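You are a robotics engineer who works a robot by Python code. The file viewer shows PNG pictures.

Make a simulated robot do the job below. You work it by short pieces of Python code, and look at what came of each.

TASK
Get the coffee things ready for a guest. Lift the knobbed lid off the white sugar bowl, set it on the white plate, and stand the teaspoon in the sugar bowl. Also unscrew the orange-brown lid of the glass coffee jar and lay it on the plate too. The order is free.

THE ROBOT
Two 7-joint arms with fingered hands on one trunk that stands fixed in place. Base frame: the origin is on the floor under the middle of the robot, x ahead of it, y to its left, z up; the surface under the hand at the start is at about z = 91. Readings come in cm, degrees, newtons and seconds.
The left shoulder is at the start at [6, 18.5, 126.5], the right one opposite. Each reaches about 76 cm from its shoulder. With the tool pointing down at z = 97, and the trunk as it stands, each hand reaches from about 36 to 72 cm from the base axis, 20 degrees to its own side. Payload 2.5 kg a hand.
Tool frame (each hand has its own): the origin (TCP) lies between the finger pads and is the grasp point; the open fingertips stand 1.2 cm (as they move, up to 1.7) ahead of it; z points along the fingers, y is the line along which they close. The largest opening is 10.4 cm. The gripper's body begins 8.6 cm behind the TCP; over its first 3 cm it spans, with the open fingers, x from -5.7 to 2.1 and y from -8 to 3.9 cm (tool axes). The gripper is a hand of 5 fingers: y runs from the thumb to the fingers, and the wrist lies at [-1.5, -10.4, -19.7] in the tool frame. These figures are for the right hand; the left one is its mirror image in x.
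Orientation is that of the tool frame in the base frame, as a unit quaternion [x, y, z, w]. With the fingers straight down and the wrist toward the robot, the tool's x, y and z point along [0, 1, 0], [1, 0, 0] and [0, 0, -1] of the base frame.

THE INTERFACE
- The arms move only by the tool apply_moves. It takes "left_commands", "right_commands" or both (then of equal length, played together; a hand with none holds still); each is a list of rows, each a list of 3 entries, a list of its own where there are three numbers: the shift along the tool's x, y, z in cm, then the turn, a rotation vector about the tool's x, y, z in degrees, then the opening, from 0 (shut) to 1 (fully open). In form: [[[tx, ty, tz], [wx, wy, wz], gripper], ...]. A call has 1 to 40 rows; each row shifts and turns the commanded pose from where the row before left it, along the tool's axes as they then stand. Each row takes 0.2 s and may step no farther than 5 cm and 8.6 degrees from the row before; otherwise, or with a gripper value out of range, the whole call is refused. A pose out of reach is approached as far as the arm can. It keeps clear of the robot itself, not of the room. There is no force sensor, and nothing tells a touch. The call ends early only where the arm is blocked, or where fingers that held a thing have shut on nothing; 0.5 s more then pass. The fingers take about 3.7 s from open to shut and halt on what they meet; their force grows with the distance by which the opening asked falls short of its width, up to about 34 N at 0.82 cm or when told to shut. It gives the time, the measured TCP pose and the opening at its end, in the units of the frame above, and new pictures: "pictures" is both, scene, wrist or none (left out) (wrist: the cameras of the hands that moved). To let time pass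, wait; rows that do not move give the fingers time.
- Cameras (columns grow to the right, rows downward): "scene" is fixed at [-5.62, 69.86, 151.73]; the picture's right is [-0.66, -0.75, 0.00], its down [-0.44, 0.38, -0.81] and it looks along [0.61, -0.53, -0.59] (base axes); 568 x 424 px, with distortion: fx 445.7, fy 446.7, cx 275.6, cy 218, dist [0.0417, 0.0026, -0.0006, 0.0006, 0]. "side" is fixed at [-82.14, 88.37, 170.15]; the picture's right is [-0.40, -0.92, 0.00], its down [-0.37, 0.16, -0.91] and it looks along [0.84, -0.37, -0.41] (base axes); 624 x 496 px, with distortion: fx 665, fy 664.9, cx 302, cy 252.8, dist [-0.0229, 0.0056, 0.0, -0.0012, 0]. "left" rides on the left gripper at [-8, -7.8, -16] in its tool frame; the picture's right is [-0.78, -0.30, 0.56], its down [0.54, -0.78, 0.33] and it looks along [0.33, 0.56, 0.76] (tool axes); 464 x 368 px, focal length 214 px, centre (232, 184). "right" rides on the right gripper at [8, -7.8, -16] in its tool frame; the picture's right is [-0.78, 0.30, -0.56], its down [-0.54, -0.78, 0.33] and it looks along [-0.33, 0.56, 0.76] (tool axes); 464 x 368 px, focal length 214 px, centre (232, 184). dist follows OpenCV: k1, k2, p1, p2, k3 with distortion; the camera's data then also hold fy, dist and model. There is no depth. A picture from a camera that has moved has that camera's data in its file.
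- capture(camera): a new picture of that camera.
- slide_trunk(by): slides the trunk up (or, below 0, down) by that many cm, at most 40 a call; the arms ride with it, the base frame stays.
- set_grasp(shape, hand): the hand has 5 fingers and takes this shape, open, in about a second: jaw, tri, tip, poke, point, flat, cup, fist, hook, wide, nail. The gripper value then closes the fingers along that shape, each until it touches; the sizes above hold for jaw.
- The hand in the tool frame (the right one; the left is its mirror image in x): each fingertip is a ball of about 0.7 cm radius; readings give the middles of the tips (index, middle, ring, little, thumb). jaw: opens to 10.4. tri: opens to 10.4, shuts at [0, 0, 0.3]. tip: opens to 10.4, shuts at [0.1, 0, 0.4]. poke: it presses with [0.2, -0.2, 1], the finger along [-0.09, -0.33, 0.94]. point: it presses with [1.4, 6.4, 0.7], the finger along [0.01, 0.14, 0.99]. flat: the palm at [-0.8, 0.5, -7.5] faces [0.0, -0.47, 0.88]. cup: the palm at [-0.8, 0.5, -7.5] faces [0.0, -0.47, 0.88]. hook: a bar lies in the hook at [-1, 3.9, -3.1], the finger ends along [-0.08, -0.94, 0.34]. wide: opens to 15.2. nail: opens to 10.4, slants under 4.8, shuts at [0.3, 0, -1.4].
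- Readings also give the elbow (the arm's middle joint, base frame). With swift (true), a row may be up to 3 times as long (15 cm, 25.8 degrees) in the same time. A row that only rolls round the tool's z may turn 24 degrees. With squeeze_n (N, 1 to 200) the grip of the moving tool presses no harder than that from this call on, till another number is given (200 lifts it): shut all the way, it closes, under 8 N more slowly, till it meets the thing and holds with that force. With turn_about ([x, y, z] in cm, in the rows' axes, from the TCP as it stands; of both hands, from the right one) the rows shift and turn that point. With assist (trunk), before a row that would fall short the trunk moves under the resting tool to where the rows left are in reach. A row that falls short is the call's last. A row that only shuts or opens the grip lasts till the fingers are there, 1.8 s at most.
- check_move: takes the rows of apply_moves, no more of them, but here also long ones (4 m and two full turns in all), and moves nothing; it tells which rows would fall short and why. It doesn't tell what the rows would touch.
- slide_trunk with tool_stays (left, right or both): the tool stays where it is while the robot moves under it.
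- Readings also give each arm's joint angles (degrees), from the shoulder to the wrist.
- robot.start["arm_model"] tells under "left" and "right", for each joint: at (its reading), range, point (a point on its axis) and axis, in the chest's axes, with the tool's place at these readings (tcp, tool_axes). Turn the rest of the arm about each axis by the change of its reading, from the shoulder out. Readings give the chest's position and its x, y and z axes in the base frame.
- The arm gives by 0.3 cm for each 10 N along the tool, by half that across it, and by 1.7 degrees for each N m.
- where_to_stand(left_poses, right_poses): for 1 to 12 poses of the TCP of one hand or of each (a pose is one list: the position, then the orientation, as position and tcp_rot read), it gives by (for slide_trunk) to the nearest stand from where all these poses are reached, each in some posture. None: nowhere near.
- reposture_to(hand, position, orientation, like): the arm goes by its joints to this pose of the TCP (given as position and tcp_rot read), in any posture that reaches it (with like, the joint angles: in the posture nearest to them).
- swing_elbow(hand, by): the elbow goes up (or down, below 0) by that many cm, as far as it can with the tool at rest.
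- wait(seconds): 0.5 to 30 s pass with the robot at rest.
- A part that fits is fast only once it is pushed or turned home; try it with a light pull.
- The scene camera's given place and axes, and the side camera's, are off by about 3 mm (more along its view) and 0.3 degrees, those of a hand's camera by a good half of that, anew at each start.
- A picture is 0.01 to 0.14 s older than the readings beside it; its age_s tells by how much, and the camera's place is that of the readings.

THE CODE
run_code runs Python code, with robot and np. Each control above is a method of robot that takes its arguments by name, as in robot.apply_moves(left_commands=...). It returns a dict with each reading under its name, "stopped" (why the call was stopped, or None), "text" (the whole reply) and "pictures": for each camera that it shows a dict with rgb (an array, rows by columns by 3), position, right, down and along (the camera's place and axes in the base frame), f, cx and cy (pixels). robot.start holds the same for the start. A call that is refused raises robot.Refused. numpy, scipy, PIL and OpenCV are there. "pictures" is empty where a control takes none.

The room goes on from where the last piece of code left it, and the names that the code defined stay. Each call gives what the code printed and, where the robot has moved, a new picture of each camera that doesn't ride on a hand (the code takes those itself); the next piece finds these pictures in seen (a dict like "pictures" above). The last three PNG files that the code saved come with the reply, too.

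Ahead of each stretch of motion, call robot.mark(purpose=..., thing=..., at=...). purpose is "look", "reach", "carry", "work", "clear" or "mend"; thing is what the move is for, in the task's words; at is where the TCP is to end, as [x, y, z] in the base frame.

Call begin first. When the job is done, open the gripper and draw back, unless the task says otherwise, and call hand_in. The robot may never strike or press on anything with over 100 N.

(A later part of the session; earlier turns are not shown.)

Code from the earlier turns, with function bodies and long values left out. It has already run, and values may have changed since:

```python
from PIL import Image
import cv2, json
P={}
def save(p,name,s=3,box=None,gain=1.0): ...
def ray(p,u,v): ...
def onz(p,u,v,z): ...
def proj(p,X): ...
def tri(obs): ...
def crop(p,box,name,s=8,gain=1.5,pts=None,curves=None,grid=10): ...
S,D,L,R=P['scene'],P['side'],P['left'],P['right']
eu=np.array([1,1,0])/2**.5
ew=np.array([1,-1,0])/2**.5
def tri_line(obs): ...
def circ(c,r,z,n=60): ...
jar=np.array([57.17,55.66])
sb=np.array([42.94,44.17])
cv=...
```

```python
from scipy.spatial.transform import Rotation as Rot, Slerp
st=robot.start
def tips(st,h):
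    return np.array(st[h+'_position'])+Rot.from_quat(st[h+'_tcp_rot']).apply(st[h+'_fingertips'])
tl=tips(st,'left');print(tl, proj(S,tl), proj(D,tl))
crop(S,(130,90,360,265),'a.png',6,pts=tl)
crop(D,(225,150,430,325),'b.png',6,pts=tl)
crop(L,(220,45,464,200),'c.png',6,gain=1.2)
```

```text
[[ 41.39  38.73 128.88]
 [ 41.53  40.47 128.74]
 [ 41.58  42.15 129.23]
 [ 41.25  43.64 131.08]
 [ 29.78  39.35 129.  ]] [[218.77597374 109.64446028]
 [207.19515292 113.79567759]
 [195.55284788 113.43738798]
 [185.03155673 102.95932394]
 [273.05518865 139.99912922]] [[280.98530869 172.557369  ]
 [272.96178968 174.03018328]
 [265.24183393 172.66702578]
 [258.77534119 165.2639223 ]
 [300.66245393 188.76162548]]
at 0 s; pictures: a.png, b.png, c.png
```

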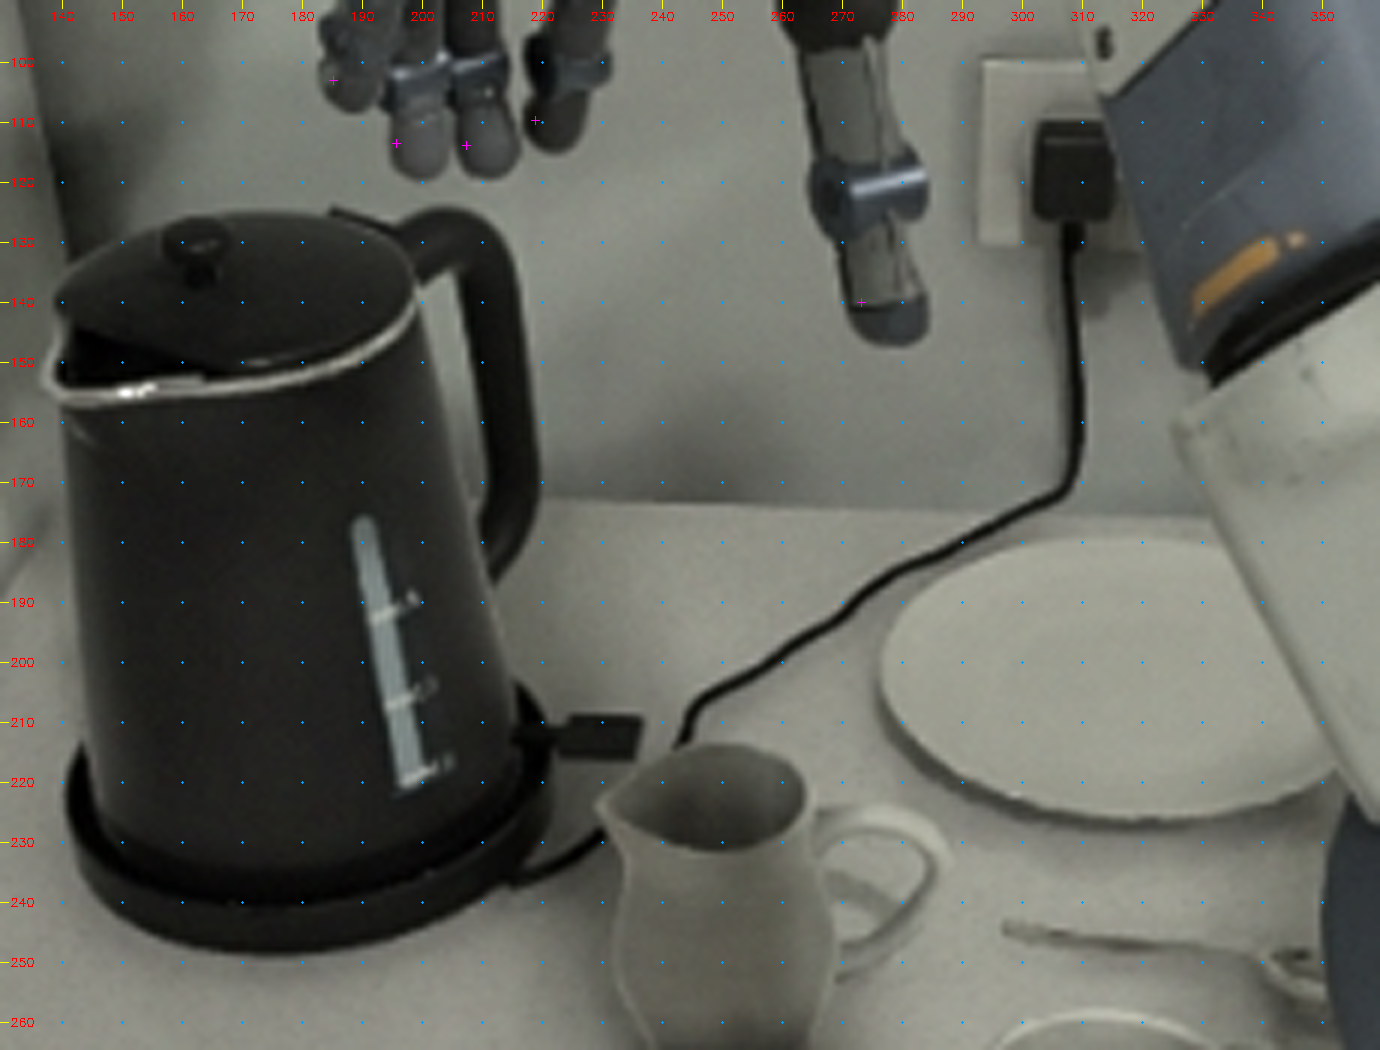

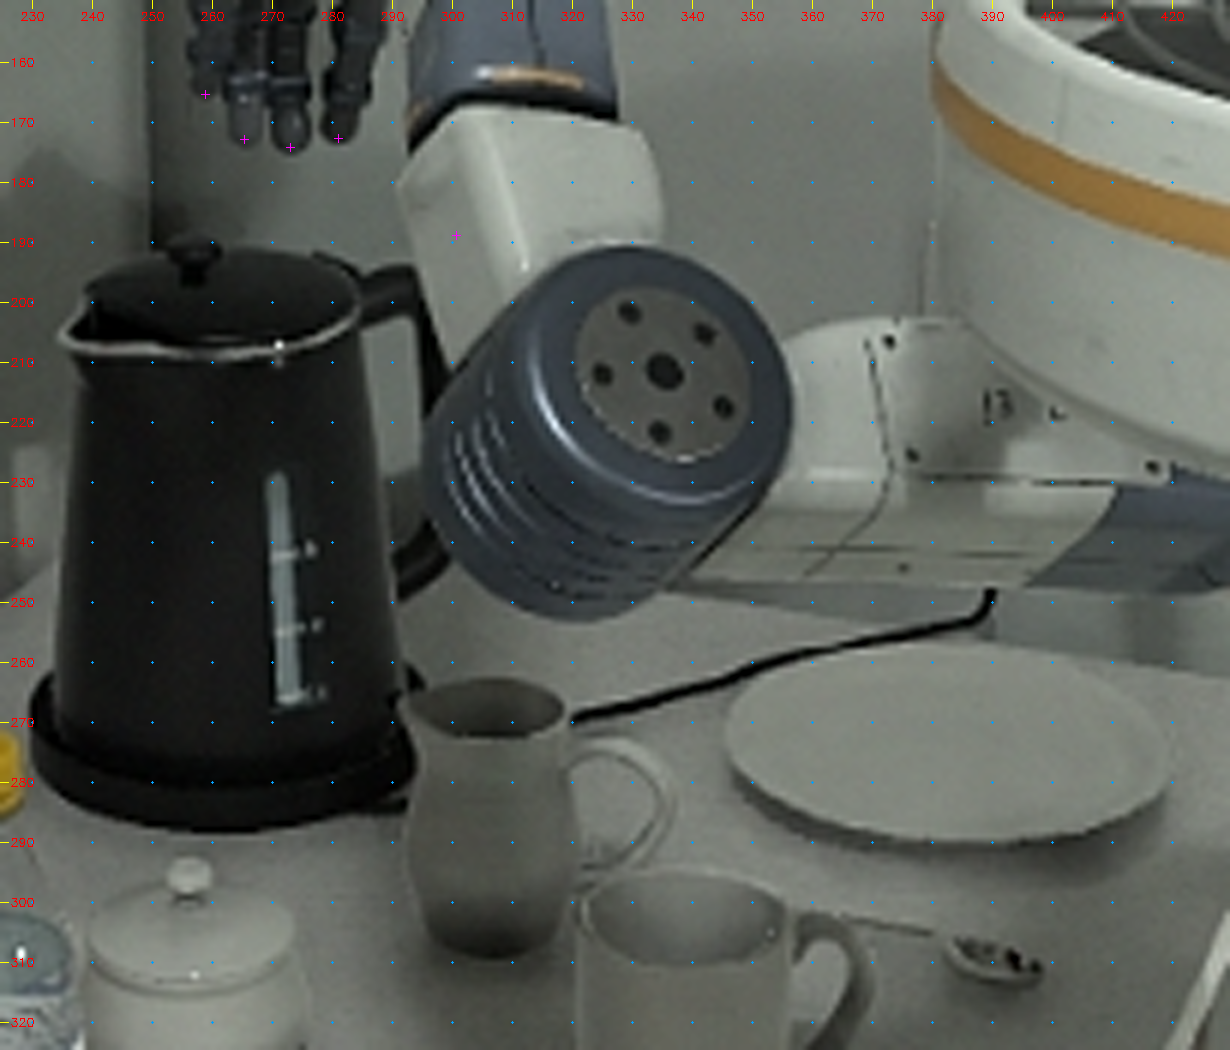

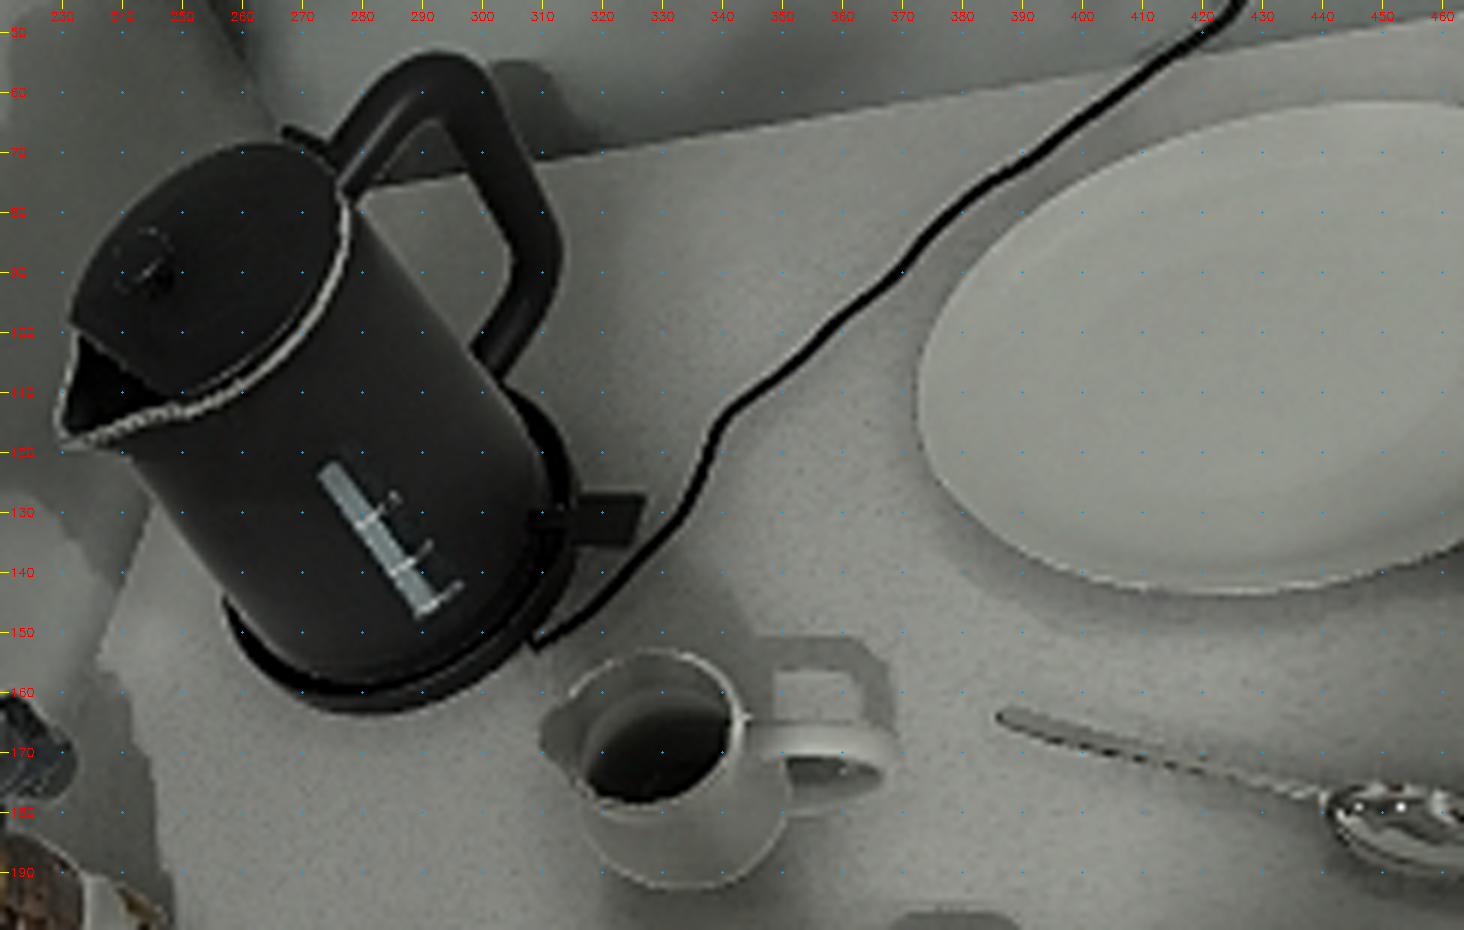

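```python
from scipy.optimize import least_squares
def adj(p,d):
    # d: rotation (deg) and shift (cm) in the camera's own axes
    M=np.stack([p['right'],p['down'],p['along']],1).astype(float)
    q=dict(p);M2=M@Rot.from_rotvec(np.radians(d[:3])).as_matrix()
    q['right'],q['down'],q['along']=M2.T;q['position']=np.array(p['position'])+M@d[3:]
    q['cx']=p['cx']-.5;q['cy']=p['cy']-.5
    return q
def cdist(p,c,r,z,uv):
    C=proj(p,circ(c,r,z,180));uv=np.array(uv,float)
    d=np.linalg.norm(uv[:,None]-C[None],axis=2);i=d.argmin(1)
    t=C[(i+1)%180]-C[i-1];t/=np.linalg.norm(t,axis=1)[:,None];e=uv-C[i]
    return e[:,0]*t[:,1]-e[:,1]*t[:,0]
PT={'g0':dict(S=(190.3,175.7),D=(270.8,228.5),L=(274,122.3),R=(66.1,28.1)),
'g1':dict(S=(193,192.3),D=(271.6,242),L=(280.5,132),R=(65.7,50.1)),
'g2':dict(S=(195.3,206.5),D=(272,254.5),L=(286,139.5),R=(64.9,66.5)),
'g3':dict(S=(197.5,219.5),D=(272.5,266),L=(290.5,145.7),R=(64.5,81.7)),
'sw1':dict(S=(236.7,209),L=(327.3,127),R=(114,122)),'sw2':dict(S=(235.5,216.2),L=(324.3,135.8),R=(100,121.7)),
'cord':dict(S=(215,237),L=(309,152.5),R=(73.5,113)),
'sp_end':dict(S=(297,244.3),L=(385.6,164),R=(89,199.5)),
'sp_neck':dict(S=(339.5,249),L=(440.5,177.7),R=(87,252.3),D=(382,305.5)),
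'spout':dict(S=(229,224),D=(291,266.5),L=(309.5,167.5),R=(11,102)),
'knob':dict(S=(201.5,283.3),D=(256.2,295.7),L=(279.8,229.3)),
'cap':dict(S=(163.5,299.5),D=(220,273.8),L=(220.7,310.5))}
CI={'plate':(dict(S=[(276.3,202),(290,186),(315,179.3),(285,215.5),(300,222.7),(320,225.7),(345,221.5)],D=[(345.3,271.5),(380,256.5),(420,275),(385,289.7),(360,285),(410,285.7)],L=[(372.5,111),(400,77.3),(450,61.6),(425,143.5),(390,136.7),(455,138.5)],R=[(121.5,207),(166,160.2),(214,207),(170,252.3),(136,237.5),(205,182.3),(135,173)]),(53,6,9.5,93.5)),
'slid':(dict(S=[(179.5,297),(225.7,290.5),(200,311.3),(215,307.3),(186,307)],D=[(239.2,306),(273.6,306),(256,314.2)],L=[(267.6,231),(285,214.3),(300.5,231),(284,248.7),(273,220),(272.5,244)]),(43,44.2,3.9,97.5)),
'jlid':(dict(S=[(63.7,236),(90,219.3),(105,227.5),(75,223),(80,242.5),(97,237.3)],D=[(172.6,249),(187,241.6),(200.6,247.5),(186,253.2)],L=[(194.7,195),(197,199.5),(200,201.5)]),(57.2,55.6,3.15,108.2)),
'mug':(dict(L=[(357.5,243),(383,223.4),(415.6,252),(392,272),(405,232)],D=[(321,301),(339,294.3),(356.5,302.5),(339,310.7)],S=[(312,258),(290.5,273),(337,273),(315,289.5)]),(31.7,29.1,3.8,101)),
'glass':(dict(L=[(338.5,332),(358,311.6),(384,322),(393,337)],D=[(297.7,337),(336.3,337),(317,346.8),(317,326.7)],S=[(289.3,348),(344.3,349),(317,371.7),(316,325.8)]),(21.2,39.2,3.8,100.3))}
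FX={'S':[(tl[0],(222.2,110.2)),(tl[1],(211,114.5)),(tl[2],(199.7,114.5)),(tl[3],(188.3,103.5)),(tl[4],(277.8,141))],'D':[(tl[0],(281,171)),(tl[1],(273,172.2)),(tl[2],(265.5,171.2))]}
raw=dict(S=S,D=D,L=L,R=R);names='SDLR'
x0=[0.]*24
for k,o in PT.items(): x0+=list(tri([(raw[c],*uv) for c,uv in o.items()])[0])
for k,(o,i) in CI.items(): x0+=list(i)
def res(x):
    cam={c:adj(raw[c],x[6*i:6*i+6]) for i,c in enumerate(names)};r=[]
    for i,c in enumerate(names):
        s=np.array([.25,.25,.25,.25,.25,.4])*(1 if c in 'SD' else .55);r+=list(x[6*i:6*i+6]/s)
    j=24
    for k,o in PT.items():
        for c,uv in o.items(): r+=list((proj(cam[c],x[j:j+3])[0]-uv)/.5)
        j+=3
    for k,(o,i) in CI.items():
        for c,uv in o.items(): r+=list(cdist(cam[c],x[j:j+2],x[j+2],x[j+3],uv)/.5)
        j+=4
    for c,l in FX.items():
        for X,uv in l: r+=list((proj(cam[c],X)[0]-uv)/1.2)
    return np.array(r)
sol=least_squares(res,np.array(x0),diff_step=None,loss='soft_l1');x=sol.x
print(np.sqrt((sol.fun**2).mean()),abs(sol.fun).max())
sd=np.sqrt(np.diag(np.linalg.inv(sol.jac.T@sol.jac)))
CAL={c:x[6*i:6*i+6] for i,c in enumerate(names)}
for c in CAL: print(c,CAL[c].round(2))
j=24
for k in PT: print(k,x[j:j+3].round(2),sd[j:j+3].round(2));j+=3
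for k in CI: print(k,x[j:j+4].round(2),sd[j:j+4].round(2));j+=4
S0,D0,L0,R0=[adj(raw[c],CAL[c]) for c in names]
print('shelf bottom front',tri_line([(D0,66.5,200),(D0,280,102),(L0,392/2.5,0),(L0,90/2.5,580/2.5),(S0,437/2.5,0),(S0,0,338/2.5)]))
print('counter front',tri_line([(S0,400,310),(S0,420,420),(R0,0,359),(R0,230,250),(D0,443,268),(D0,388,399)]))
```

```text
0.624806509355341 3.6481710055714616
S [ 0.01 -0.25  0.18 -0.31 -0.09 -0.11]
D [-0.03 -0.06 -0.06  0.08  0.1   0.12]
L [ 0.01 -0.02 -0.02 -0.2  -0.04  0.07]
R [-0.08  0.01 -0.02 -0.01  0.12  0.05]
g0 [ 63.37  32.82 106.97] [0.2  0.12 0.17]
g1 [ 63.1   32.84 103.23] [0.2  0.12 0.18]
g2 [62.83 32.89 99.92] [0.21 0.12 0.19]
g3 [62.59 32.88 96.7 ] [0.21 0.13 0.21]
sw1 [61.99 23.14 95.26] [0.23 0.14 0.25]
sw2 [60.35 24.89 95.09] [0.23 0.14 0.26]
cord [60.85 30.15 91.69] [0.23 0.14 0.25]
sp_end [47.64 18.37 91.37] [0.18 0.15 0.26]
sp_neck [39.76 13.51 92.33] [0.16 0.15 0.23]
spout [ 51.88  32.17 101.15] [0.17 0.12 0.18]
knob [43.17 44.37 99.91] [0.18 0.13 0.2 ]
cap [ 31.82  55.65 112.71] [0.14 0.11 0.14]
plate [54.3   4.97  9.87 93.22] [0.19 0.17 0.05 0.22]
slid [43.17 44.4   3.89 97.49] [0.17 0.12 0.04 0.19]
jlid [ 58.8   55.65   3.16 107.55] [0.22 0.12 0.05 0.17]
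mug [ 32.05  29.23   3.88 100.56] [0.13 0.12 0.03 0.17]
glass [ 21.36  39.42   3.86 100.21] [0.14 0.12 0.03 0.16]
shelf bottom front (array([ 65.51, 139.01]), array([-0.3 ,  0.32,  0.16, -0.15, -0.  , -0.03]))
counter front (array([27.77, 90.8 ]), array([ 0.36, -0.14, -0.27, -0.02, -0.35,  0.44]))
at 0 s; pictures: none, as the robot has not moved
```

```python
jar=np.array([58.8,55.65]);sb=np.array([43.17,44.38])
cv=[circ(jar,3.16,107.55),circ(jar,3.2,105.1),circ(jar,3.95,102),circ(jar,3.65,99.3),circ(jar,3.9,93),circ(jar,3.4,91),circ(sb,3.9,97.5),circ(sb,.85,99.9,16),circ(sb,4.55,94)]
crop(S0,(55,210,240,340),'a.png',7,curves=cv)
crop(D0,(160,235,290,345),'b.png',9,curves=cv)
crop(L0,(185,170,320,260),'c.png',9,curves=cv,gain=1.2)
print('tea top corner',tri([(S0,84.5,314),(D0,173.5,299.5)]))
print('tea bottom corner',tri([(S0,99.5,343),(D0,180,329),(L0,234,238)]))
print('tea top far corner',tri([(S0,55,309),(D0,155.5,294.5)]))
print(robot.check_move(left_commands=[[[0,0,5],[0,0,0],1]]))
```

```text
tea top corner (array([50.05, 61.44, 99.29]), [array([-1.1,  0.3]), array([0.7, 0. ])])
tea bottom corner (array([50.42, 60.62, 91.31]), [array([0.1, 0.5]), array([-0. , -0.3]), array([-0. , -0.1])])
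tea top far corner (array([54.41, 64.48, 99.06]), [array([-1.6,  0.3]), array([1. , 0.1])])
{'stopped': None, 'text': 'every row is in reach\nleft fingertips at the last pose, as now bent (base frame): [[41.4, 38.8, 123.9], [41.5, 40.5, 123.8], [41.6, 42.2, 124.2], [41.3, 43.7, 126.1], [29.7, 39.4, 124.0]]', 'every row is in reach': '', 'left fingertips at the last pose, as now bent (base frame)': [[41.4, 38.8, 123.9], [41.5, 40.5, 123.8], [41.6, 42.2, 124.2], [41.3, 43.7, 126.1], [29.7, 39.4, 124.0]], 'pictures': {}}
at 0 s; pictures: scene, side, a.png, b.png, c.png
```

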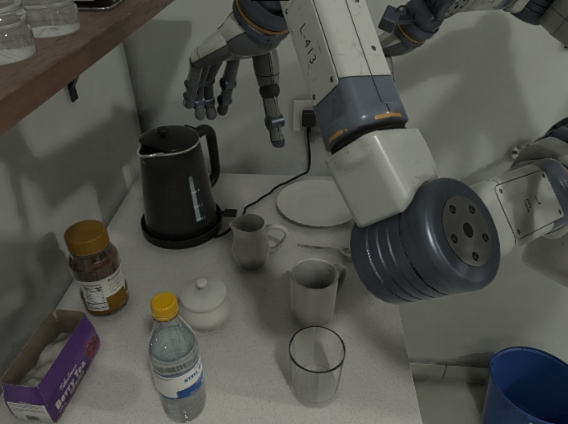

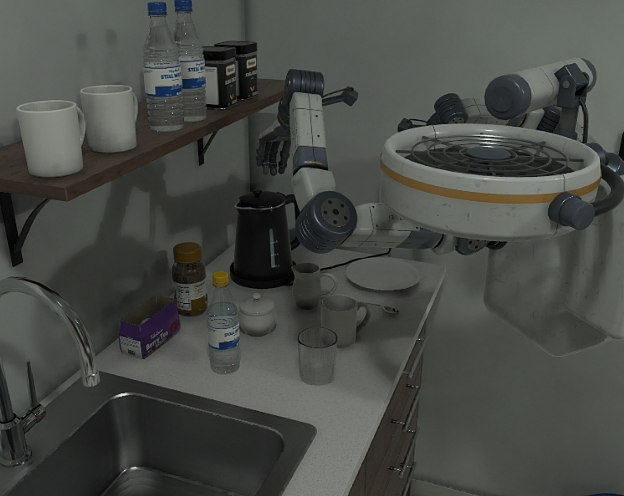

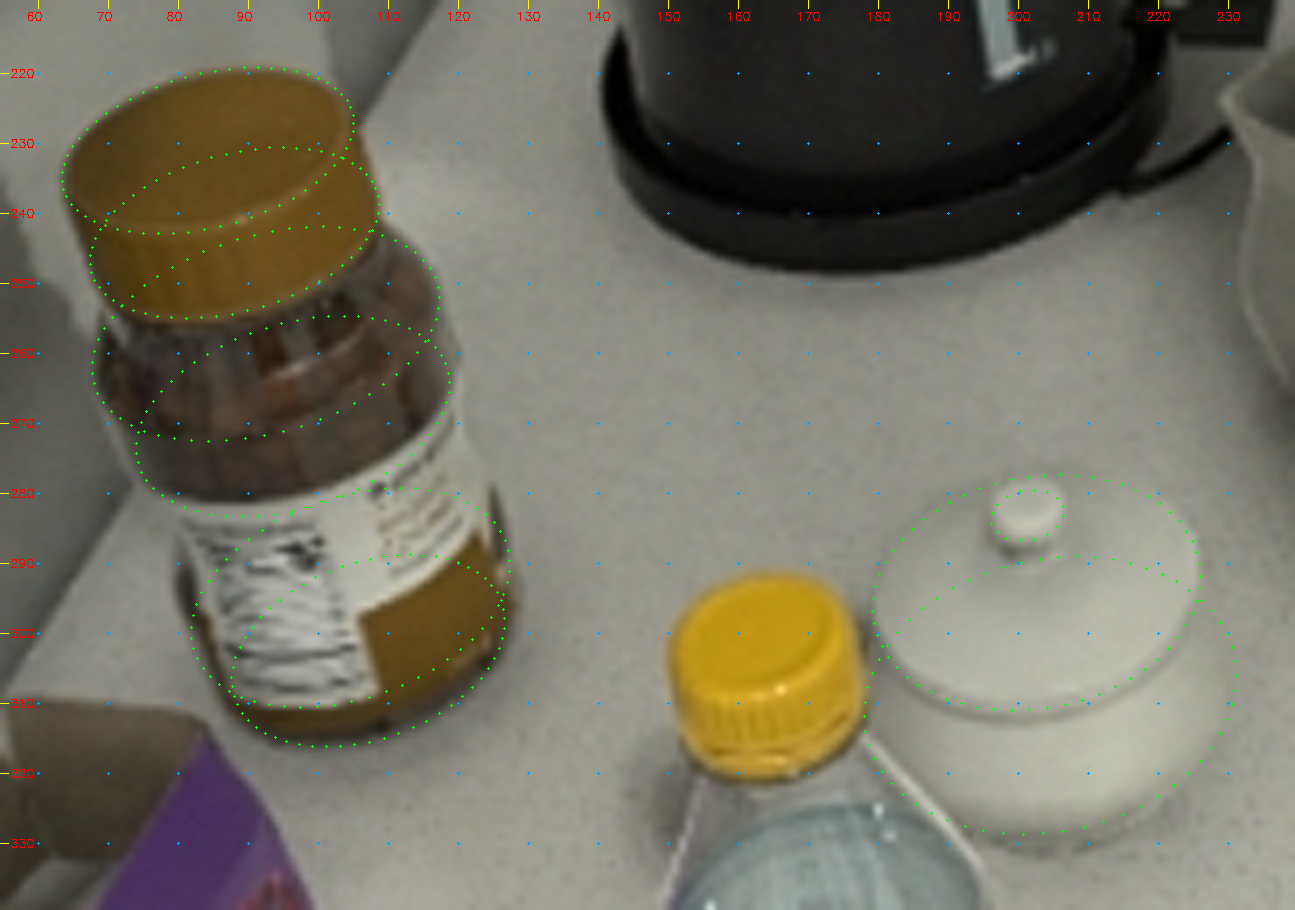

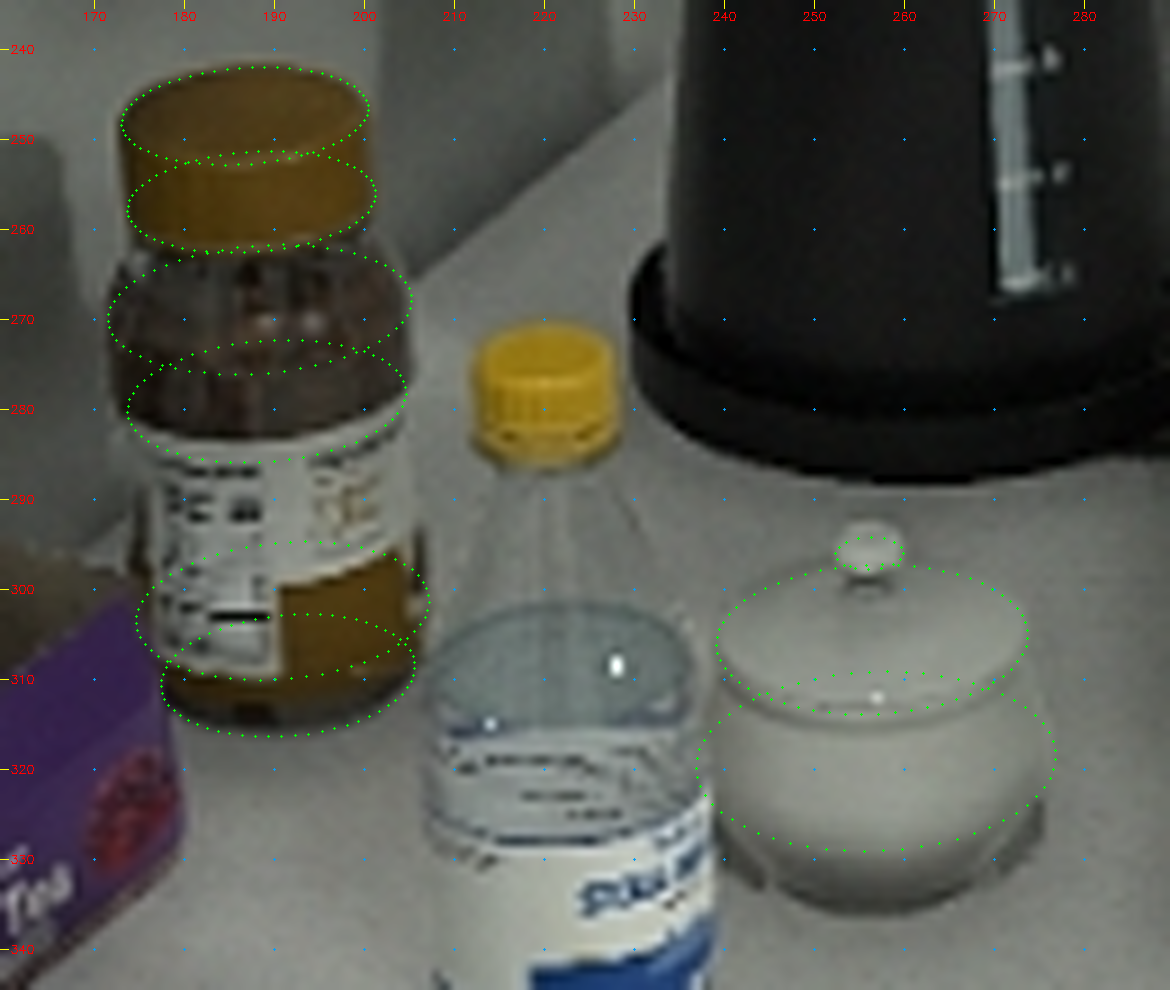

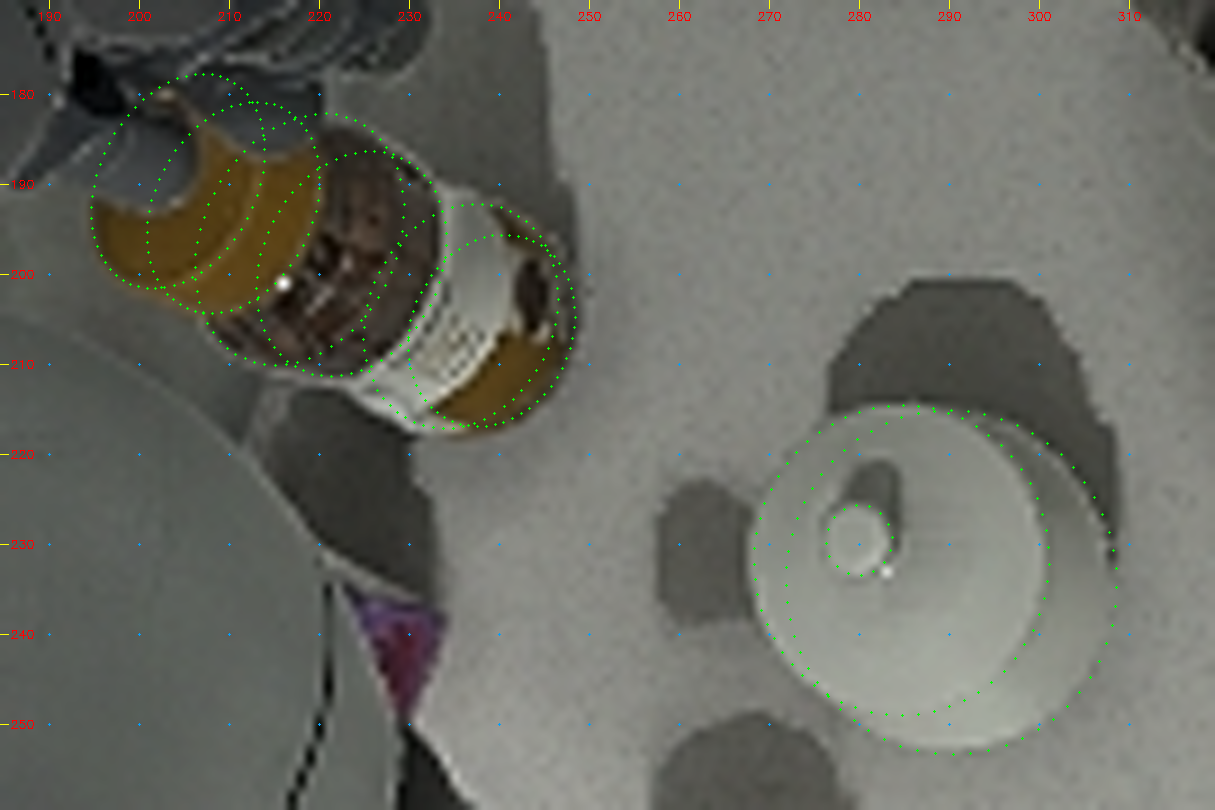

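```python
jar=np.array([58.65,55.7])
AM=robot.start['arm_model']
def rotm(a,t):
    a=np.array(a,float);a/=np.linalg.norm(a);K=np.array([[0,-a[2],a[1]],[a[2],0,-a[0]],[-a[1],a[0],0]])
    return np.eye(3)+np.sin(t)*K+(1-np.cos(t))*K@K
def fk(h,q,cz=126.55):
    m=AM[h];Rm=np.eye(3);t=np.array([0,0,cz]);pts=[];ax=[]
    for i in range(7):
        p=np.array(m['point'][i]);a=np.array(m['axis'][i])
        pts.append(Rm@p+t);ax.append(Rm@a)
        Q=rotm(a,np.radians(q[i]-m['at'][i]))
        t=t+Rm@(p-Q@p);Rm=Rm@Q
    return Rm@np.array(m['tcp'])+t,Rm@np.array(m['tool_axes']).T,np.array(pts),np.array(ax)
def ik(h,p,Rm,q0,cz=126.55,it=40,ns=0.3):
    q=np.array(q0,float);rg=np.array(AM[h]['range']);mid=rg.mean(1);hw=(rg[:,1]-rg[:,0])/2
    for k in range(it):
        t,M,pts,ax=fk(h,q,cz)
        e=np.r_[p-t,20*Rot.from_matrix(Rm@M.T).as_rotvec()]
        J=np.vstack([np.cross(ax,t-pts).T,20*ax.T])
        Jp=J.T@np.linalg.inv(J@J.T+.5*np.eye(6))
        s=(q-mid)/hw
        dq=Jp@e
        if k<it-4:
            n=np.linalg.svd(J)[2][-1];dq=dq-ns*n*(n@(s**5))
        dq=np.degrees(dq);dq*=min(1,15/max(1e-9,abs(dq).max()))
        q=np.clip(q+dq,rg[:,0],rg[:,1])
    t,M,pts,ax=fk(h,q,cz)
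    err=np.linalg.norm(np.r_[p-t,20*Rot.from_matrix(Rm@M.T).as_rotvec()])
    return q,err,pts,(hw-abs(q-mid)).min()
Rz=lambda a:rotm([0,0,1],np.radians(a))
Rx=lambda a:rotm([1,0,0],np.radians(a))
Ry=lambda a:rotm([0,1,0],np.radians(a))
DOWN=np.array([[0,1,0],[1,0,0],[0,0,-1.]]).T
down=lambda yaw:Rz(yaw)@DOWN
SIDE=np.array([[0,0,-1.],[0,1,0],[1,0,0]]).T
side=lambda psi,phi:Rz(psi)@Ry(phi)@SIDE
np.set_printoptions(suppress=True,linewidth=160,precision=2)
ql=np.array(st['left_joint angles']);qr=np.array(st['right_joint angles'])
def track(h,poses,q,cz=126.55,n=12):
    out=[]
    for p,M in poses:
        t,M0,_,_=fk(h,q,cz);rv=Rot.from_matrix(M@M0.T).as_rotvec();we=0;wm=999
        for s in np.linspace(0,1,n+1)[1:]:
            q,e,pts,mg=ik(h,t+(np.array(p)-t)*s,Rot.from_rotvec(rv*s).as_matrix()@M0,q,cz,it=10);we=max(we,e);wm=min(wm,mg)
        out.append((q,we,pts,wm))
    return out
for cz in (126.55,121):
  for psi in (25,35,42):
    for phi in (25,32):
        M=side(psi,phi);p=np.r_[jar+Rz(psi)[:2,0]*.9,100]
        q,e,pts,mg=track('left',[(p,M)],ql,cz)[-1]
        print(cz,psi,phi,q.round(0),round(e,2),round(mg),'elbow',pts[3].round(0),'wrist',pts[5].round(1))
for cz in (126.55,140,152):
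  for p in ([45,8,113],[42,2,113]):
    print(cz,p)
    o=track('right',[(p,down(y)) for y in (0,-30,-60,-90,-120)],qr,cz,n=5)
    o2=track('right',[(p,down(y)) for y in (0,30,60,90,120,150,180,210)],qr,cz,n=5)
    for y,(q,e,pts,mg) in zip((-120,-90,-60,-30,0,30,60,90,120,150,180,210),o[::-1]+o2[1:]): print('  ',y,q.round(0),round(e,1),round(mg),pts[3].round(0))
```

```text
126.55 25 25 [ 40.  16.  24.  49. -61. -42. 137.] 0.0 19 elbow [ 24.  27. 108.] wrist [ 47.1  38.8 107. ]
126.55 25 32 [ 42.  22.  11.  49. -45. -52. 132.] 0.0 19 elbow [ 24.  29. 109.] wrist [ 48.   39.2 109.2]
126.55 35 25 [ 49.  17.  15.  35. -69. -53. 155.] 0.0 17 elbow [ 26.  27. 111.] wrist [ 50.2  37.  107. ]
126.55 35 32 [ 51.  21.   5.  34. -53. -59. 146.] 0.0 19 elbow [ 27.  28. 112.] wrist [ 51.   37.6 109.2]
126.55 42 25 [ 65.  19.   5.   4. -75. -57. 172.] 1.09 0 elbow [ 30.  28. 118.] wrist [ 52.2  36.2 107.1]
126.55 42 32 [ 69.  20.  -3.   2. -60. -58. 165.] 0.47 0 elbow [ 30.  28. 119.] wrist [ 52.7  36.8 109.4]
121 25 25 [ 40.  20.  15.  60. -46. -52. 128.] 0.0 19 elbow [ 24.  28. 103.] wrist [ 47.1  38.8 107. ]
121 25 32 [ 42.  28.   2.  58. -32. -62. 127.] 0.0 20 elbow [ 24.  31. 105.] wrist [ 48.   39.2 109.2]
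121 35 25 [ 47.  19.  10.  49. -56. -60. 142.] 0.0 19 elbow [ 26.  28. 105.] wrist [ 50.2  37.  107. ]
121 35 32 [ 51.  25.  -1.  46. -42. -68. 137.] 0.0 19 elbow [ 26.  30. 107.] wrist [ 51.   37.6 109.2]
121 42 25 [ 55.  19.   6.  35. -62. -65. 152.] 0.0 19 elbow [ 28.  27. 108.] wrist [ 52.6  36.2 107. ]
121 42 32 [ 59.  22.  -2.  32. -49. -70. 146.] 0.0 19 elbow [ 29.  29. 110.] wrist [ 53.3  36.8 109.2]
126.55 [45, 8, 113]
   -120 [ 101.  -23. -104.    6.  -83.  115.  -22.] 13.8 0 [ 30.  -6. 131.]
   -90 [ 106.  -23. -111.   27.  -81.  115.  -40.] 7.5 0 [ 29.  -6. 132.]
   -60 [ 115.  -20. -110.   59.  -82.  104.  -49.] 0.0 3 [ 29.  -8. 136.]
   -30 [ 117.   -8. -107.   82.  -93.   91.  -64.] 0.0 15 [ 30. -13. 138.]
   0 [ 114.    5. -103.   96. -104.   78.  -86.] 0.0 28 [ 31. -19. 137.]
   30 [ 109.   16.  -98.  100. -105.   63. -119.] 0.0 30 [ 31. -24. 135.]
   60 [ 100.   20.  -90.   93.  -90.   57. -164.] 0.0 8 [ 32. -26. 131.]
   90 [  83.   11.  -65.   74.  -85.   79. -172.] 13.3 0 [ 33. -22. 124.]
   120 [  91.  -14.  -55.   21.  -84.   99. -172.] 31.6 0 [ 32. -10. 128.]
   150 [  93.  -21.  -55.    5.  -81.  111. -172.] 42.5 0 [ 30.  -7. 129.]
   180 [  90.  -22.  -53.    5.  -79.  115. -172.] 50.3 0 [ 30.  -7. 128.]
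   210 [  83.  -22.  -48.    5.  -73.  115. -172.] 57.2 0 [ 30.  -7. 125.]
126.55 [42, 2, 113]
   -120 [ 113.  -18. -120.   45.  -52.  115.   -7.] 1.8 0 [ 30.  -8. 135.]
   -90 [ 119.  -14. -117.   65.  -64.  109.  -24.] 0.0 6 [ 29. -10. 138.]
   -60 [ 123.   -6. -113.   85.  -77.   99.  -40.] 0.0 16 [ 29. -14. 140.]
   -30 [ 122.    5. -108.  102.  -92.   89.  -57.] 0.0 26 [ 29. -19. 141.]
   0 [ 117.   18. -103.  113. -106.   79.  -82.] 0.0 29 [ 30. -25. 138.]
   30 [ 109.   30.  -97.  116. -106.   65. -117.] 0.0 28 [ 29. -30. 134.]
   60 [ 100.   35.  -88.  108.  -90.   58. -164.] 0.0 8 [ 29. -32. 131.]
   90 [  78.   24.  -60.   91.  -85.   82. -172.] 12.0 0 [ 31. -28. 122.]
   120 [  77.    6.  -49.   64.  -85.  103. -172.] 24.6 0 [ 33. -20. 122.]
   150 [  91.  -15.  -55.   17.  -84.  115. -172.] 41.0 0 [ 32. -10. 128.]
   180 [  84.  -13.  -54.   20.  -76.  114. -169.] 49.2 0 [ 32. -11. 125.]
   210 [  76.  -14.  -48.   20.  -69.  113. -167.] 56.7 1 [ 31. -11. 122.]
140 [45, 8, 113]
   -120 [  82.  -23.  -99.    2. -100.  114.  -20.] 15.2 0 [ 30.  -6. 136.]
   -90 [  84.  -23. -106.   26. -101.  111.  -34.] 8.3 0 [ 30.  -6. 137.]
   -60 [  92.  -20. -111.   59. -102.  100.  -42.] 0.0 3 [ 31.  -7. 140.]
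   -30 [  96.   -9. -111.   81. -113.   89.  -56.] 0.0 14 [ 32. -12. 142.]
   0 [  96.    2. -112.   95. -124.   73.  -76.] 0.0 25 [ 33. -18. 142.]
   30 [  92.   14. -107.   99. -128.   56. -108.] 0.0 28 [ 33. -23. 140.]
   60 [  93.   18. -109.   93. -102.   37. -158.] 0.0 14 [ 32. -25. 141.]
   90 [  73.   13.  -79.   72.  -86.   61. -172.] 16.3 0 [ 32. -23. 133.]
   120 [  79.  -17.  -62.    9.  -84.   87. -172.] 37.2 0 [ 31.  -9. 136.]
   150 [  79.  -21.  -61.    4.  -83.  100. -172.] 46.2 0 [ 30.  -7. 136.]
   180 [  77.  -23.  -63.    4.  -84.  114. -172.] 53.9 0 [ 30.  -6. 136.]
   210 [  75.  -23.  -64.    4.  -83.  115. -172.] 61.8 0 [ 30.  -6. 134.]
140 [42, 2, 113]
   -120 [  90.  -17. -113.   44.  -74.  111.   -1.] 0.0 4 [ 31.  -9. 139.]
   -90 [  96.  -14. -116.   65.  -82.  104.  -16.] 0.0 9 [ 32. -10. 142.]
   -60 [ 100.   -8. -116.   85.  -96.   96.  -30.] 0.0 15 [ 32. -13. 144.]
   -30 [ 100.    2. -115.  102. -113.   88.  -46.] 0.0 25 [ 33. -18. 144.]
   0 [  98.   15. -114.  113. -129.   76.  -71.] 0.0 30 [ 32. -24. 143.]
   30 [  90.   28. -106.  115. -133.   59. -108.] 0.0 29 [ 31. -30. 139.]
   60 [  94.   32. -110.  107. -108.   37. -155.] 0.0 17 [ 30. -31. 141.]
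   90 [  72.   28.  -80.   90.  -85.   60. -172.] 15.3 0 [ 30. -30. 133.]
   120 [  67.    8.  -61.   58.  -86.   89. -172.] 29.6 0 [ 31. -20. 130.]
   150 [  75.  -12.  -62.   19.  -85.  103. -172.] 44.4 0 [ 31. -11. 134.]
   180 [  74.  -15.  -66.   21.  -86.  115. -171.] 51.6 0 [ 31. -10. 134.]
   210 [  72.  -16.  -69.   21.  -83.  115. -168.] 60.2 0 [ 30.  -9. 133.]
152 [45, 8, 113]
   -120 [  67.  -23. -100.    2. -108.  105.  -19.] 16.2 0 [ 28.  -6. 142.]
   -90 [  63.  -23. -105.    2. -119.   96.  -43.] 18.9 0 [ 27.  -6. 140.]
   -60 [  68.  -23. -110.   39. -123.   93.  -47.] 2.2 0 [ 28.  -6. 142.]
   -30 [  74.  -12. -115.   67. -131.   83.  -56.] 0.0 11 [ 31. -11. 144.]
   0 [  78.   -1. -117.   82. -141.   67.  -73.] 0.0 22 [ 32. -16. 145.]
   30 [  74.   10. -111.   86. -145.   49. -105.] 0.0 18 [ 32. -22. 144.]
   60 [  82.   10. -121.   79. -113.   21. -152.] 0.0 20 [ 32. -22. 147.]
   90 [  62.    6.  -81.   53.  -85.   53. -172.] 22.7 0 [ 30. -19. 140.]
   120 [  62.   -9.  -65.   23.  -84.   74. -172.] 38.4 0 [ 30. -13. 140.]
   150 [  66.  -20.  -64.    2.  -83.   92. -172.] 49.9 0 [ 29.  -8. 143.]
   180 [  66.  -22.  -68.    2.  -86.  105. -172.] 57.4 0 [ 29.  -7. 143.]
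   210 [  69.  -17.  -87.   17. -101.  104.    3.] 24.7 0 [ 30.  -9. 143.]
152 [42, 2, 113]
   -120 [  64.  -23. -102.    2. -107.  103.  -23.] 10.3 0 [ 27.  -6. 141.]
   -90 [  71.  -17. -112.   47. -106.  101.  -20.] 0.0 6 [ 30.  -9. 143.]
   -60 [  76.   -9. -117.   71. -117.   94.  -31.] 0.0 14 [ 31. -12. 145.]
   -30 [  78.   -0. -119.   89. -132.   85.  -46.] 0.0 18 [ 32. -17. 146.]
   0 [  79.   11. -120.  100. -148.   71.  -67.] 0.0 16 [ 32. -22. 146.]
   30 [  70.   25. -108.  102. -153.   52. -106.] 0.0 10 [ 30. -28. 143.]
   60 [  80.   25. -119.   95. -126.   24. -147.] 0.0 14 [ 31. -28. 147.]
   90 [  98.    5. -147.   80. -155.  -21. -114.] 4.6 0 [ 33. -20. 154.]
   120 [  93.   -3. -147.   59. -164.  -51. -121.] 8.2 0 [ 33. -16. 152.]
   150 [  84.  -13. -147.   30. -164.  -82. -136.] 14.8 0 [ 32. -12. 148.]
   180 [  83.  -17. -147.   21. -164.  -98. -159.] 20.9 0 [ 31. -10. 147.]
   210 [  87.  -20. -147.   21. -164. -106. -172.] 26.4 0 [ 31.  -8. 149.]
at 0 s; pictures: none, as the robot has not moved
```

```python
from scipy.interpolate import PchipInterpolator
CMD={h:(np.array(st[h+'_position'],float),Rot.from_quat(st[h+'_tcp_rot']).as_matrix(),1.0) for h in ('left','right')}
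last=st
def ang(A,B): return np.degrees(Rot.from_matrix(A.T@B).magnitude())
def path(start,wps,v=3.5,w=8.0,n=None,ease=(2,3)):
    W=[start]+[(np.array(a[0],float),a[1],a[2]) for a in wps]
    s=np.r_[0,np.cumsum([max(np.linalg.norm(b[0]-a[0])/v,ang(a[1],b[1])/w,.05) for a,b in zip(W,W[1:])])]
    fp=PchipInterpolator(s,[a[0] for a in W]);Q=[Rot.from_matrix(a[1]).as_quat() for a in W]
    for i in range(1,len(Q)):
        if Q[i]@Q[i-1]<0: Q[i]=-Q[i]
    fq=PchipInterpolator(s,Q);t=np.linspace(0,s[-1],600);X=fp(t);RR=Rot.from_quat(fq(t))
    c=np.r_[0,np.cumsum(np.maximum(np.linalg.norm(np.diff(X,axis=0),axis=1)/v,np.degrees((RR[:-1].inv()*RR[1:]).magnitude())/w)+1e-7)]
    def prof(n):
        k=np.arange(n);return np.minimum(1,np.minimum((k+1)/(ease[0]+.5),(n-k)/(ease[1]+.5)))
    if n is None:
        n=1
        while prof(n).sum()<c[-1]: n+=1
    u=np.interp(np.cumsum(prof(n))/prof(n).sum()*c[-1],c,t)
    return [(fp(a),Rot.from_quat(fq(a)).as_matrix(),float(np.interp(a,s,[b[2] for b in W]))) for a in u]
def rows(start,ps):
    o=[];a=start
    for b in ps:
        o.append([(a[1].T@(b[0]-a[0])).round(4).tolist(),np.degrees(Rot.from_matrix(a[1].T@b[1]).as_rotvec()).round(4).tolist(),round(float(np.clip(b[2],0,1)),4)]);a=b
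    return o
def kwrows(left,right):
    kw={}
    if left and right:
        n=max(len(left),len(right));left=left+[left[-1]]*(n-len(left));right=right+[right[-1]]*(n-len(right))
    if left: kw['left_commands']=rows(CMD['left'],left)
    if right: kw['right_commands']=rows(CMD['right'],right)
    return kw
def check(left=None,right=None):
    f=lambda l:[(np.array(a[0],float),a[1],a[2]) for a in l] if l else None
    print(robot.check_move(**kwrows(f(left),f(right)))['text'])
def pose(h,r=None):
    r=r or last;return np.array(r[h+'_position']),Rot.from_quat(r[h+'_tcp_rot']).as_matrix()
def report(r,hands=('left','right')):
    print('t',r['clock'],'stopped',r['stopped'],'chest',r.get('chest position'))
    for h in hands:
        p,M=pose(h,r)
        print(h,p,'off',(p-CMD[h][0]).round(2),'rot off',np.degrees(Rot.from_matrix(M@CMD[h][1].T).as_rotvec()).round(2),'w',r[h+'_grip_width'],'\n   q',r[h+'_joint angles'],'elbow',r[h+'_elbow'],'\n   tips',r[h+'_fingertips'])
def go(left=None,right=None,**k):
    global last
    r=robot.apply_moves(**kwrows(left,right),**k);last=r
    if left: CMD['left']=left[-1]
    if right: CMD['right']=right[-1]
    report(r)
    if r['stopped'] or 'short' in r['text']: print(r['text'])
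    return r
def cap(c):
    return adj(robot.capture(camera=c)['pictures'][c],CAL[dict(scene='S',side='D',left='L',right='R')[c]])
# rough spheres for the hand (right-hand figures), and the things around
def handsph(h,p,M,g=1.):
    y=.7+5.2*g;s=[]
    for x_,zt in ((.6,.3),(-1.1,.4),(-2.8,0),(-4.4,-1.9)):
        s+=[(x_,y,zt,.8),(x_*1.05,min(y+1.2,6.4),zt-2,1),(x_*1.1,min(y+2,5.8),-4.5,1),(x_*1.05,2.5,-8,1.4),(x_*.9,-.5,-10,1.8),(x_*.8,-3,-11.5,2.2)]
    s+=[(0,-y,.2,.8),(0,-min(y+1,5.8),-2.3,1),(0,-min(y+2.5,5.5),-5.5,1.4),(0,-5.5,-9,2.3),(-1.5,-6.5,-14.5,3.9),(-1.5,-10.4,-19.7,4.5),(8.4,-8.5,-17,2.5),(4.5,-8,-16.5,1.2)]
    s=np.array(s,float)
    if h=='left': s[:,0]*=-1
    return np.c_[p+s[:,:3]@M.T,s[:,3]]
CYL={'sugar':(43.17,44.38,4.6,98.2),'knob':(43.17,44.38,1,100.7),'bottle':(31.8,55.65,3.4,107),'btop':(31.8,55.65,2,112.8),'jug':(49.9,29.1,3.9,101.4),'jughandle':(46.7,24,2,100.5),'mug':(32.05,29.2,3.9,100.6),'mughandle':(30.5,23.8,2,99.5),'glass':(21.4,39.4,3.9,100.3),'kettle':(69.3,32.3,8.6,115),'plate':(54.3,5,9.9,93.2)}
def clear(sp,skip=()):
    d={}
    for k,(x_,y_,r,z) in CYL.items():
        a=np.hypot(sp[:,0]-x_,sp[:,1]-y_)-r;b=sp[:,2]-z
        d[k]=(np.hypot(np.maximum(a,0),np.maximum(b,0))+np.minimum(np.maximum(a,b),0)-sp[:,3]).min()
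    u=sp[:,:3]@eu;w=sp[:,:3]@ew
    d['wall']=(87.5-u-sp[:,3]).min();d['rwall']=(49.5-w-sp[:,3]).min()
    d['shelf']=(np.hypot(np.maximum(65-u,0),np.maximum(138-sp[:,2],0))-sp[:,3]).min()
    d['counter']=(np.hypot(np.maximum(27.7-u,0),np.maximum(sp[:,2]-91,0))-sp[:,3]).min()
    q=(sp[:,:2]-[50.2,60.8])@Rz(37)[:2,:2]
    e=np.c_[np.maximum(abs(q[:,0]-3.1)-3.3,0),np.maximum(abs(q[:,1]-6.5)-6.5,0),np.maximum(sp[:,2]-99.4,0)]
    d['tea']=(np.linalg.norm(e,axis=1)-sp[:,3]).min()
    return {k:v for k,v in d.items() if k not in skip}
def sweep(h,ps,skip=(),extra=None,lim=6):
    best={}
    for i,(p,M,g) in enumerate(ps):
        sp=handsph(h,p,M,g)
        if extra is not None: sp=np.r_[sp,np.c_[p+extra[:,:3]@M.T,extra[:,3]]]
        for k,v in clear(sp,skip).items():
            if k not in best or v<best[k][0]: best[k]=(round(float(v),1),i)
    print(len(ps),'rows',{k:v for k,v in best.items() if v[0]<lim})
PSI,PHI,ZG=34,27,99.4
def jarpose(xy,psi,lift,g=0.,back=0): return (np.r_[np.array(xy,float)+Rz(psi)[:2,0]*(.9-back),ZG+lift],side(psi,PHI),g)
pre=jarpose(jar,PSI,6.5,1,7.5);gr=jarpose(jar,PSI,0,1)
p1=path(CMD['left'],[pre]);sweep('left',p1)
p2=path(pre,[gr],v=2);sweep('left',p2)
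hold=np.array([42.,1.])
seq=[p1[5],p1[10],pre,gr,jarpose(jar-[3,2],30,13),jarpose([47,30],-15,13),jarpose(hold,-60,5.5)]
check(left=seq[:6])
up=(np.r_[hold,122],down(-100),1)
RS=[CMD['right']]*4+[up]*3+[(np.r_[hold,111.8],down(y),.6) for y in (-100,-70,-40,-10,20,40,55,65)]
check(left=seq,right=RS)
```

```text
19 rows {'sugar': (5.8, 18), 'knob': (4.5, 18), 'shelf': (4.9, 1), 'tea': (5.3, 18)}
8 rows {'sugar': (2.9, 6), 'knob': (3.5, 2), 'jug': (2.6, 7), 'wall': (3.3, 7), 'counter': (4.5, 7), 'tea': (1.5, 4)}
every row is in reach
left fingertips at the last pose, as now bent (base frame): [[49.9, 35.3, 112.8], [49.2, 35.6, 111.2], [48.2, 36.0, 109.9], [45.8, 36.3, 109.4], [46.5, 24.1, 112.3]]
right hand would fall short: row 5, 6, 7 (row 5: the arm would meet the robot's body; short by 0.4 cm and 9.0 degrees; another posture of the arm reaches the last pose; with assist the robot looks for a place from which the rows are in reach)
left fingertips at the last pose, as now bent (base frame): [[47.7, 2.7, 105.3], [47.5, 3.4, 103.7], [47.0, 4.4, 102.4], [45.5, 6.3, 101.9], [37.4, -2.8, 104.8]]
right fingertips at the last pose, as now bent (base frame): [[44.0, 6.6, 111.6], [45.6, 5.9, 111.5], [47.1, 5.2, 111.9], [48.4, 4.4, 113.8], [39.6, -4.3, 111.7]]
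at 0 s; pictures: scene, side
```

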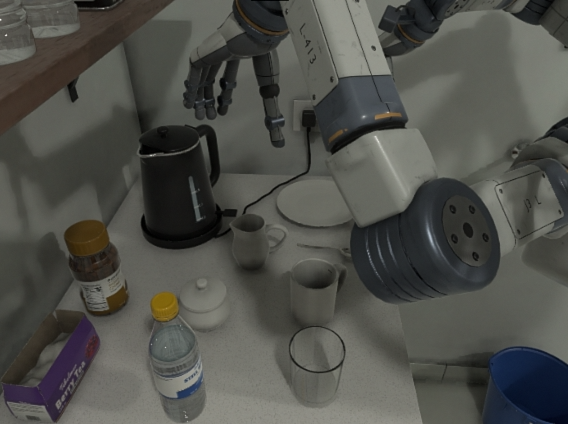

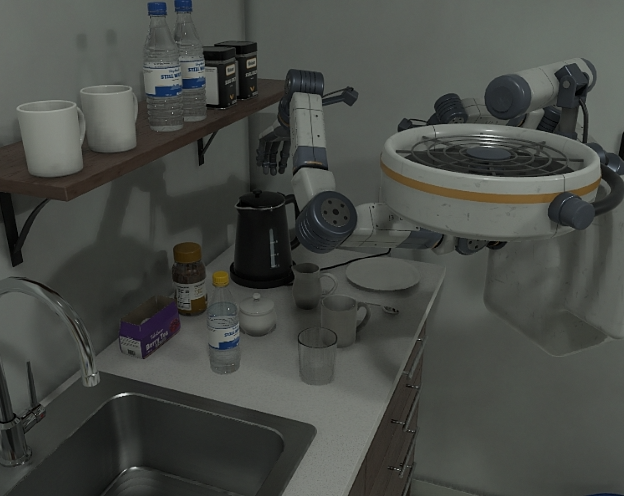

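```python
robot.mark(purpose='reach',thing='glass coffee jar',at=gr[0].round(1).tolist())
r=go(left=p1)
L1=cap('left')
cv=[circ(jar,3.16,107.55),circ(jar,3.2,105.1),circ(jar,3.95,102),circ(jar,3.65,99.3),circ(jar,3.9,93),circ(jar,3.4,91),circ(sb,3.9,97.5),circ(sb,.85,99.9,16),circ(sb,4.55,94)]
crop(L1,(0,0,464,368),'a.png',3,curves=cv,gain=1.2,grid=20)
```

```text
t 4.3 stopped None chest [-0.04, -0.02, 126.59]
left [ 53.18  52.2  105.95] off [0.   0.19 0.05] rot off [ 0.17 -0.21 -0.14] w 10.37 
   q [28.0, 20.9, 7.1, 82.0, -43.7, -76.1, 131.6] elbow [19.53, 28.38, 105.16] 
   tips [[-0.62, 5.76, 0.29], [1.12, 5.9, 0.43], [2.8, 5.95, -0.06], [4.29, 5.62, -1.91], [0.0, -5.85, 0.17]]
right [ 43.93   4.65 119.92] off [-0.01  0.    0.  ] rot off [0. 0. 0.] w 10.36 
   q [111.3, 12.7, -85.3, 98.8, -105.0, 93.5, -94.9] elbow [30.85, -22.38, 136.46] 
   tips [[0.65, 5.77, 0.29], [-1.04, 5.95, 0.4], [-2.82, 5.9, 0.04], [-4.3, 5.74, -1.84], [0.01, -5.83, 0.17]]
at 4 s; pictures: scene, side, a.png
```

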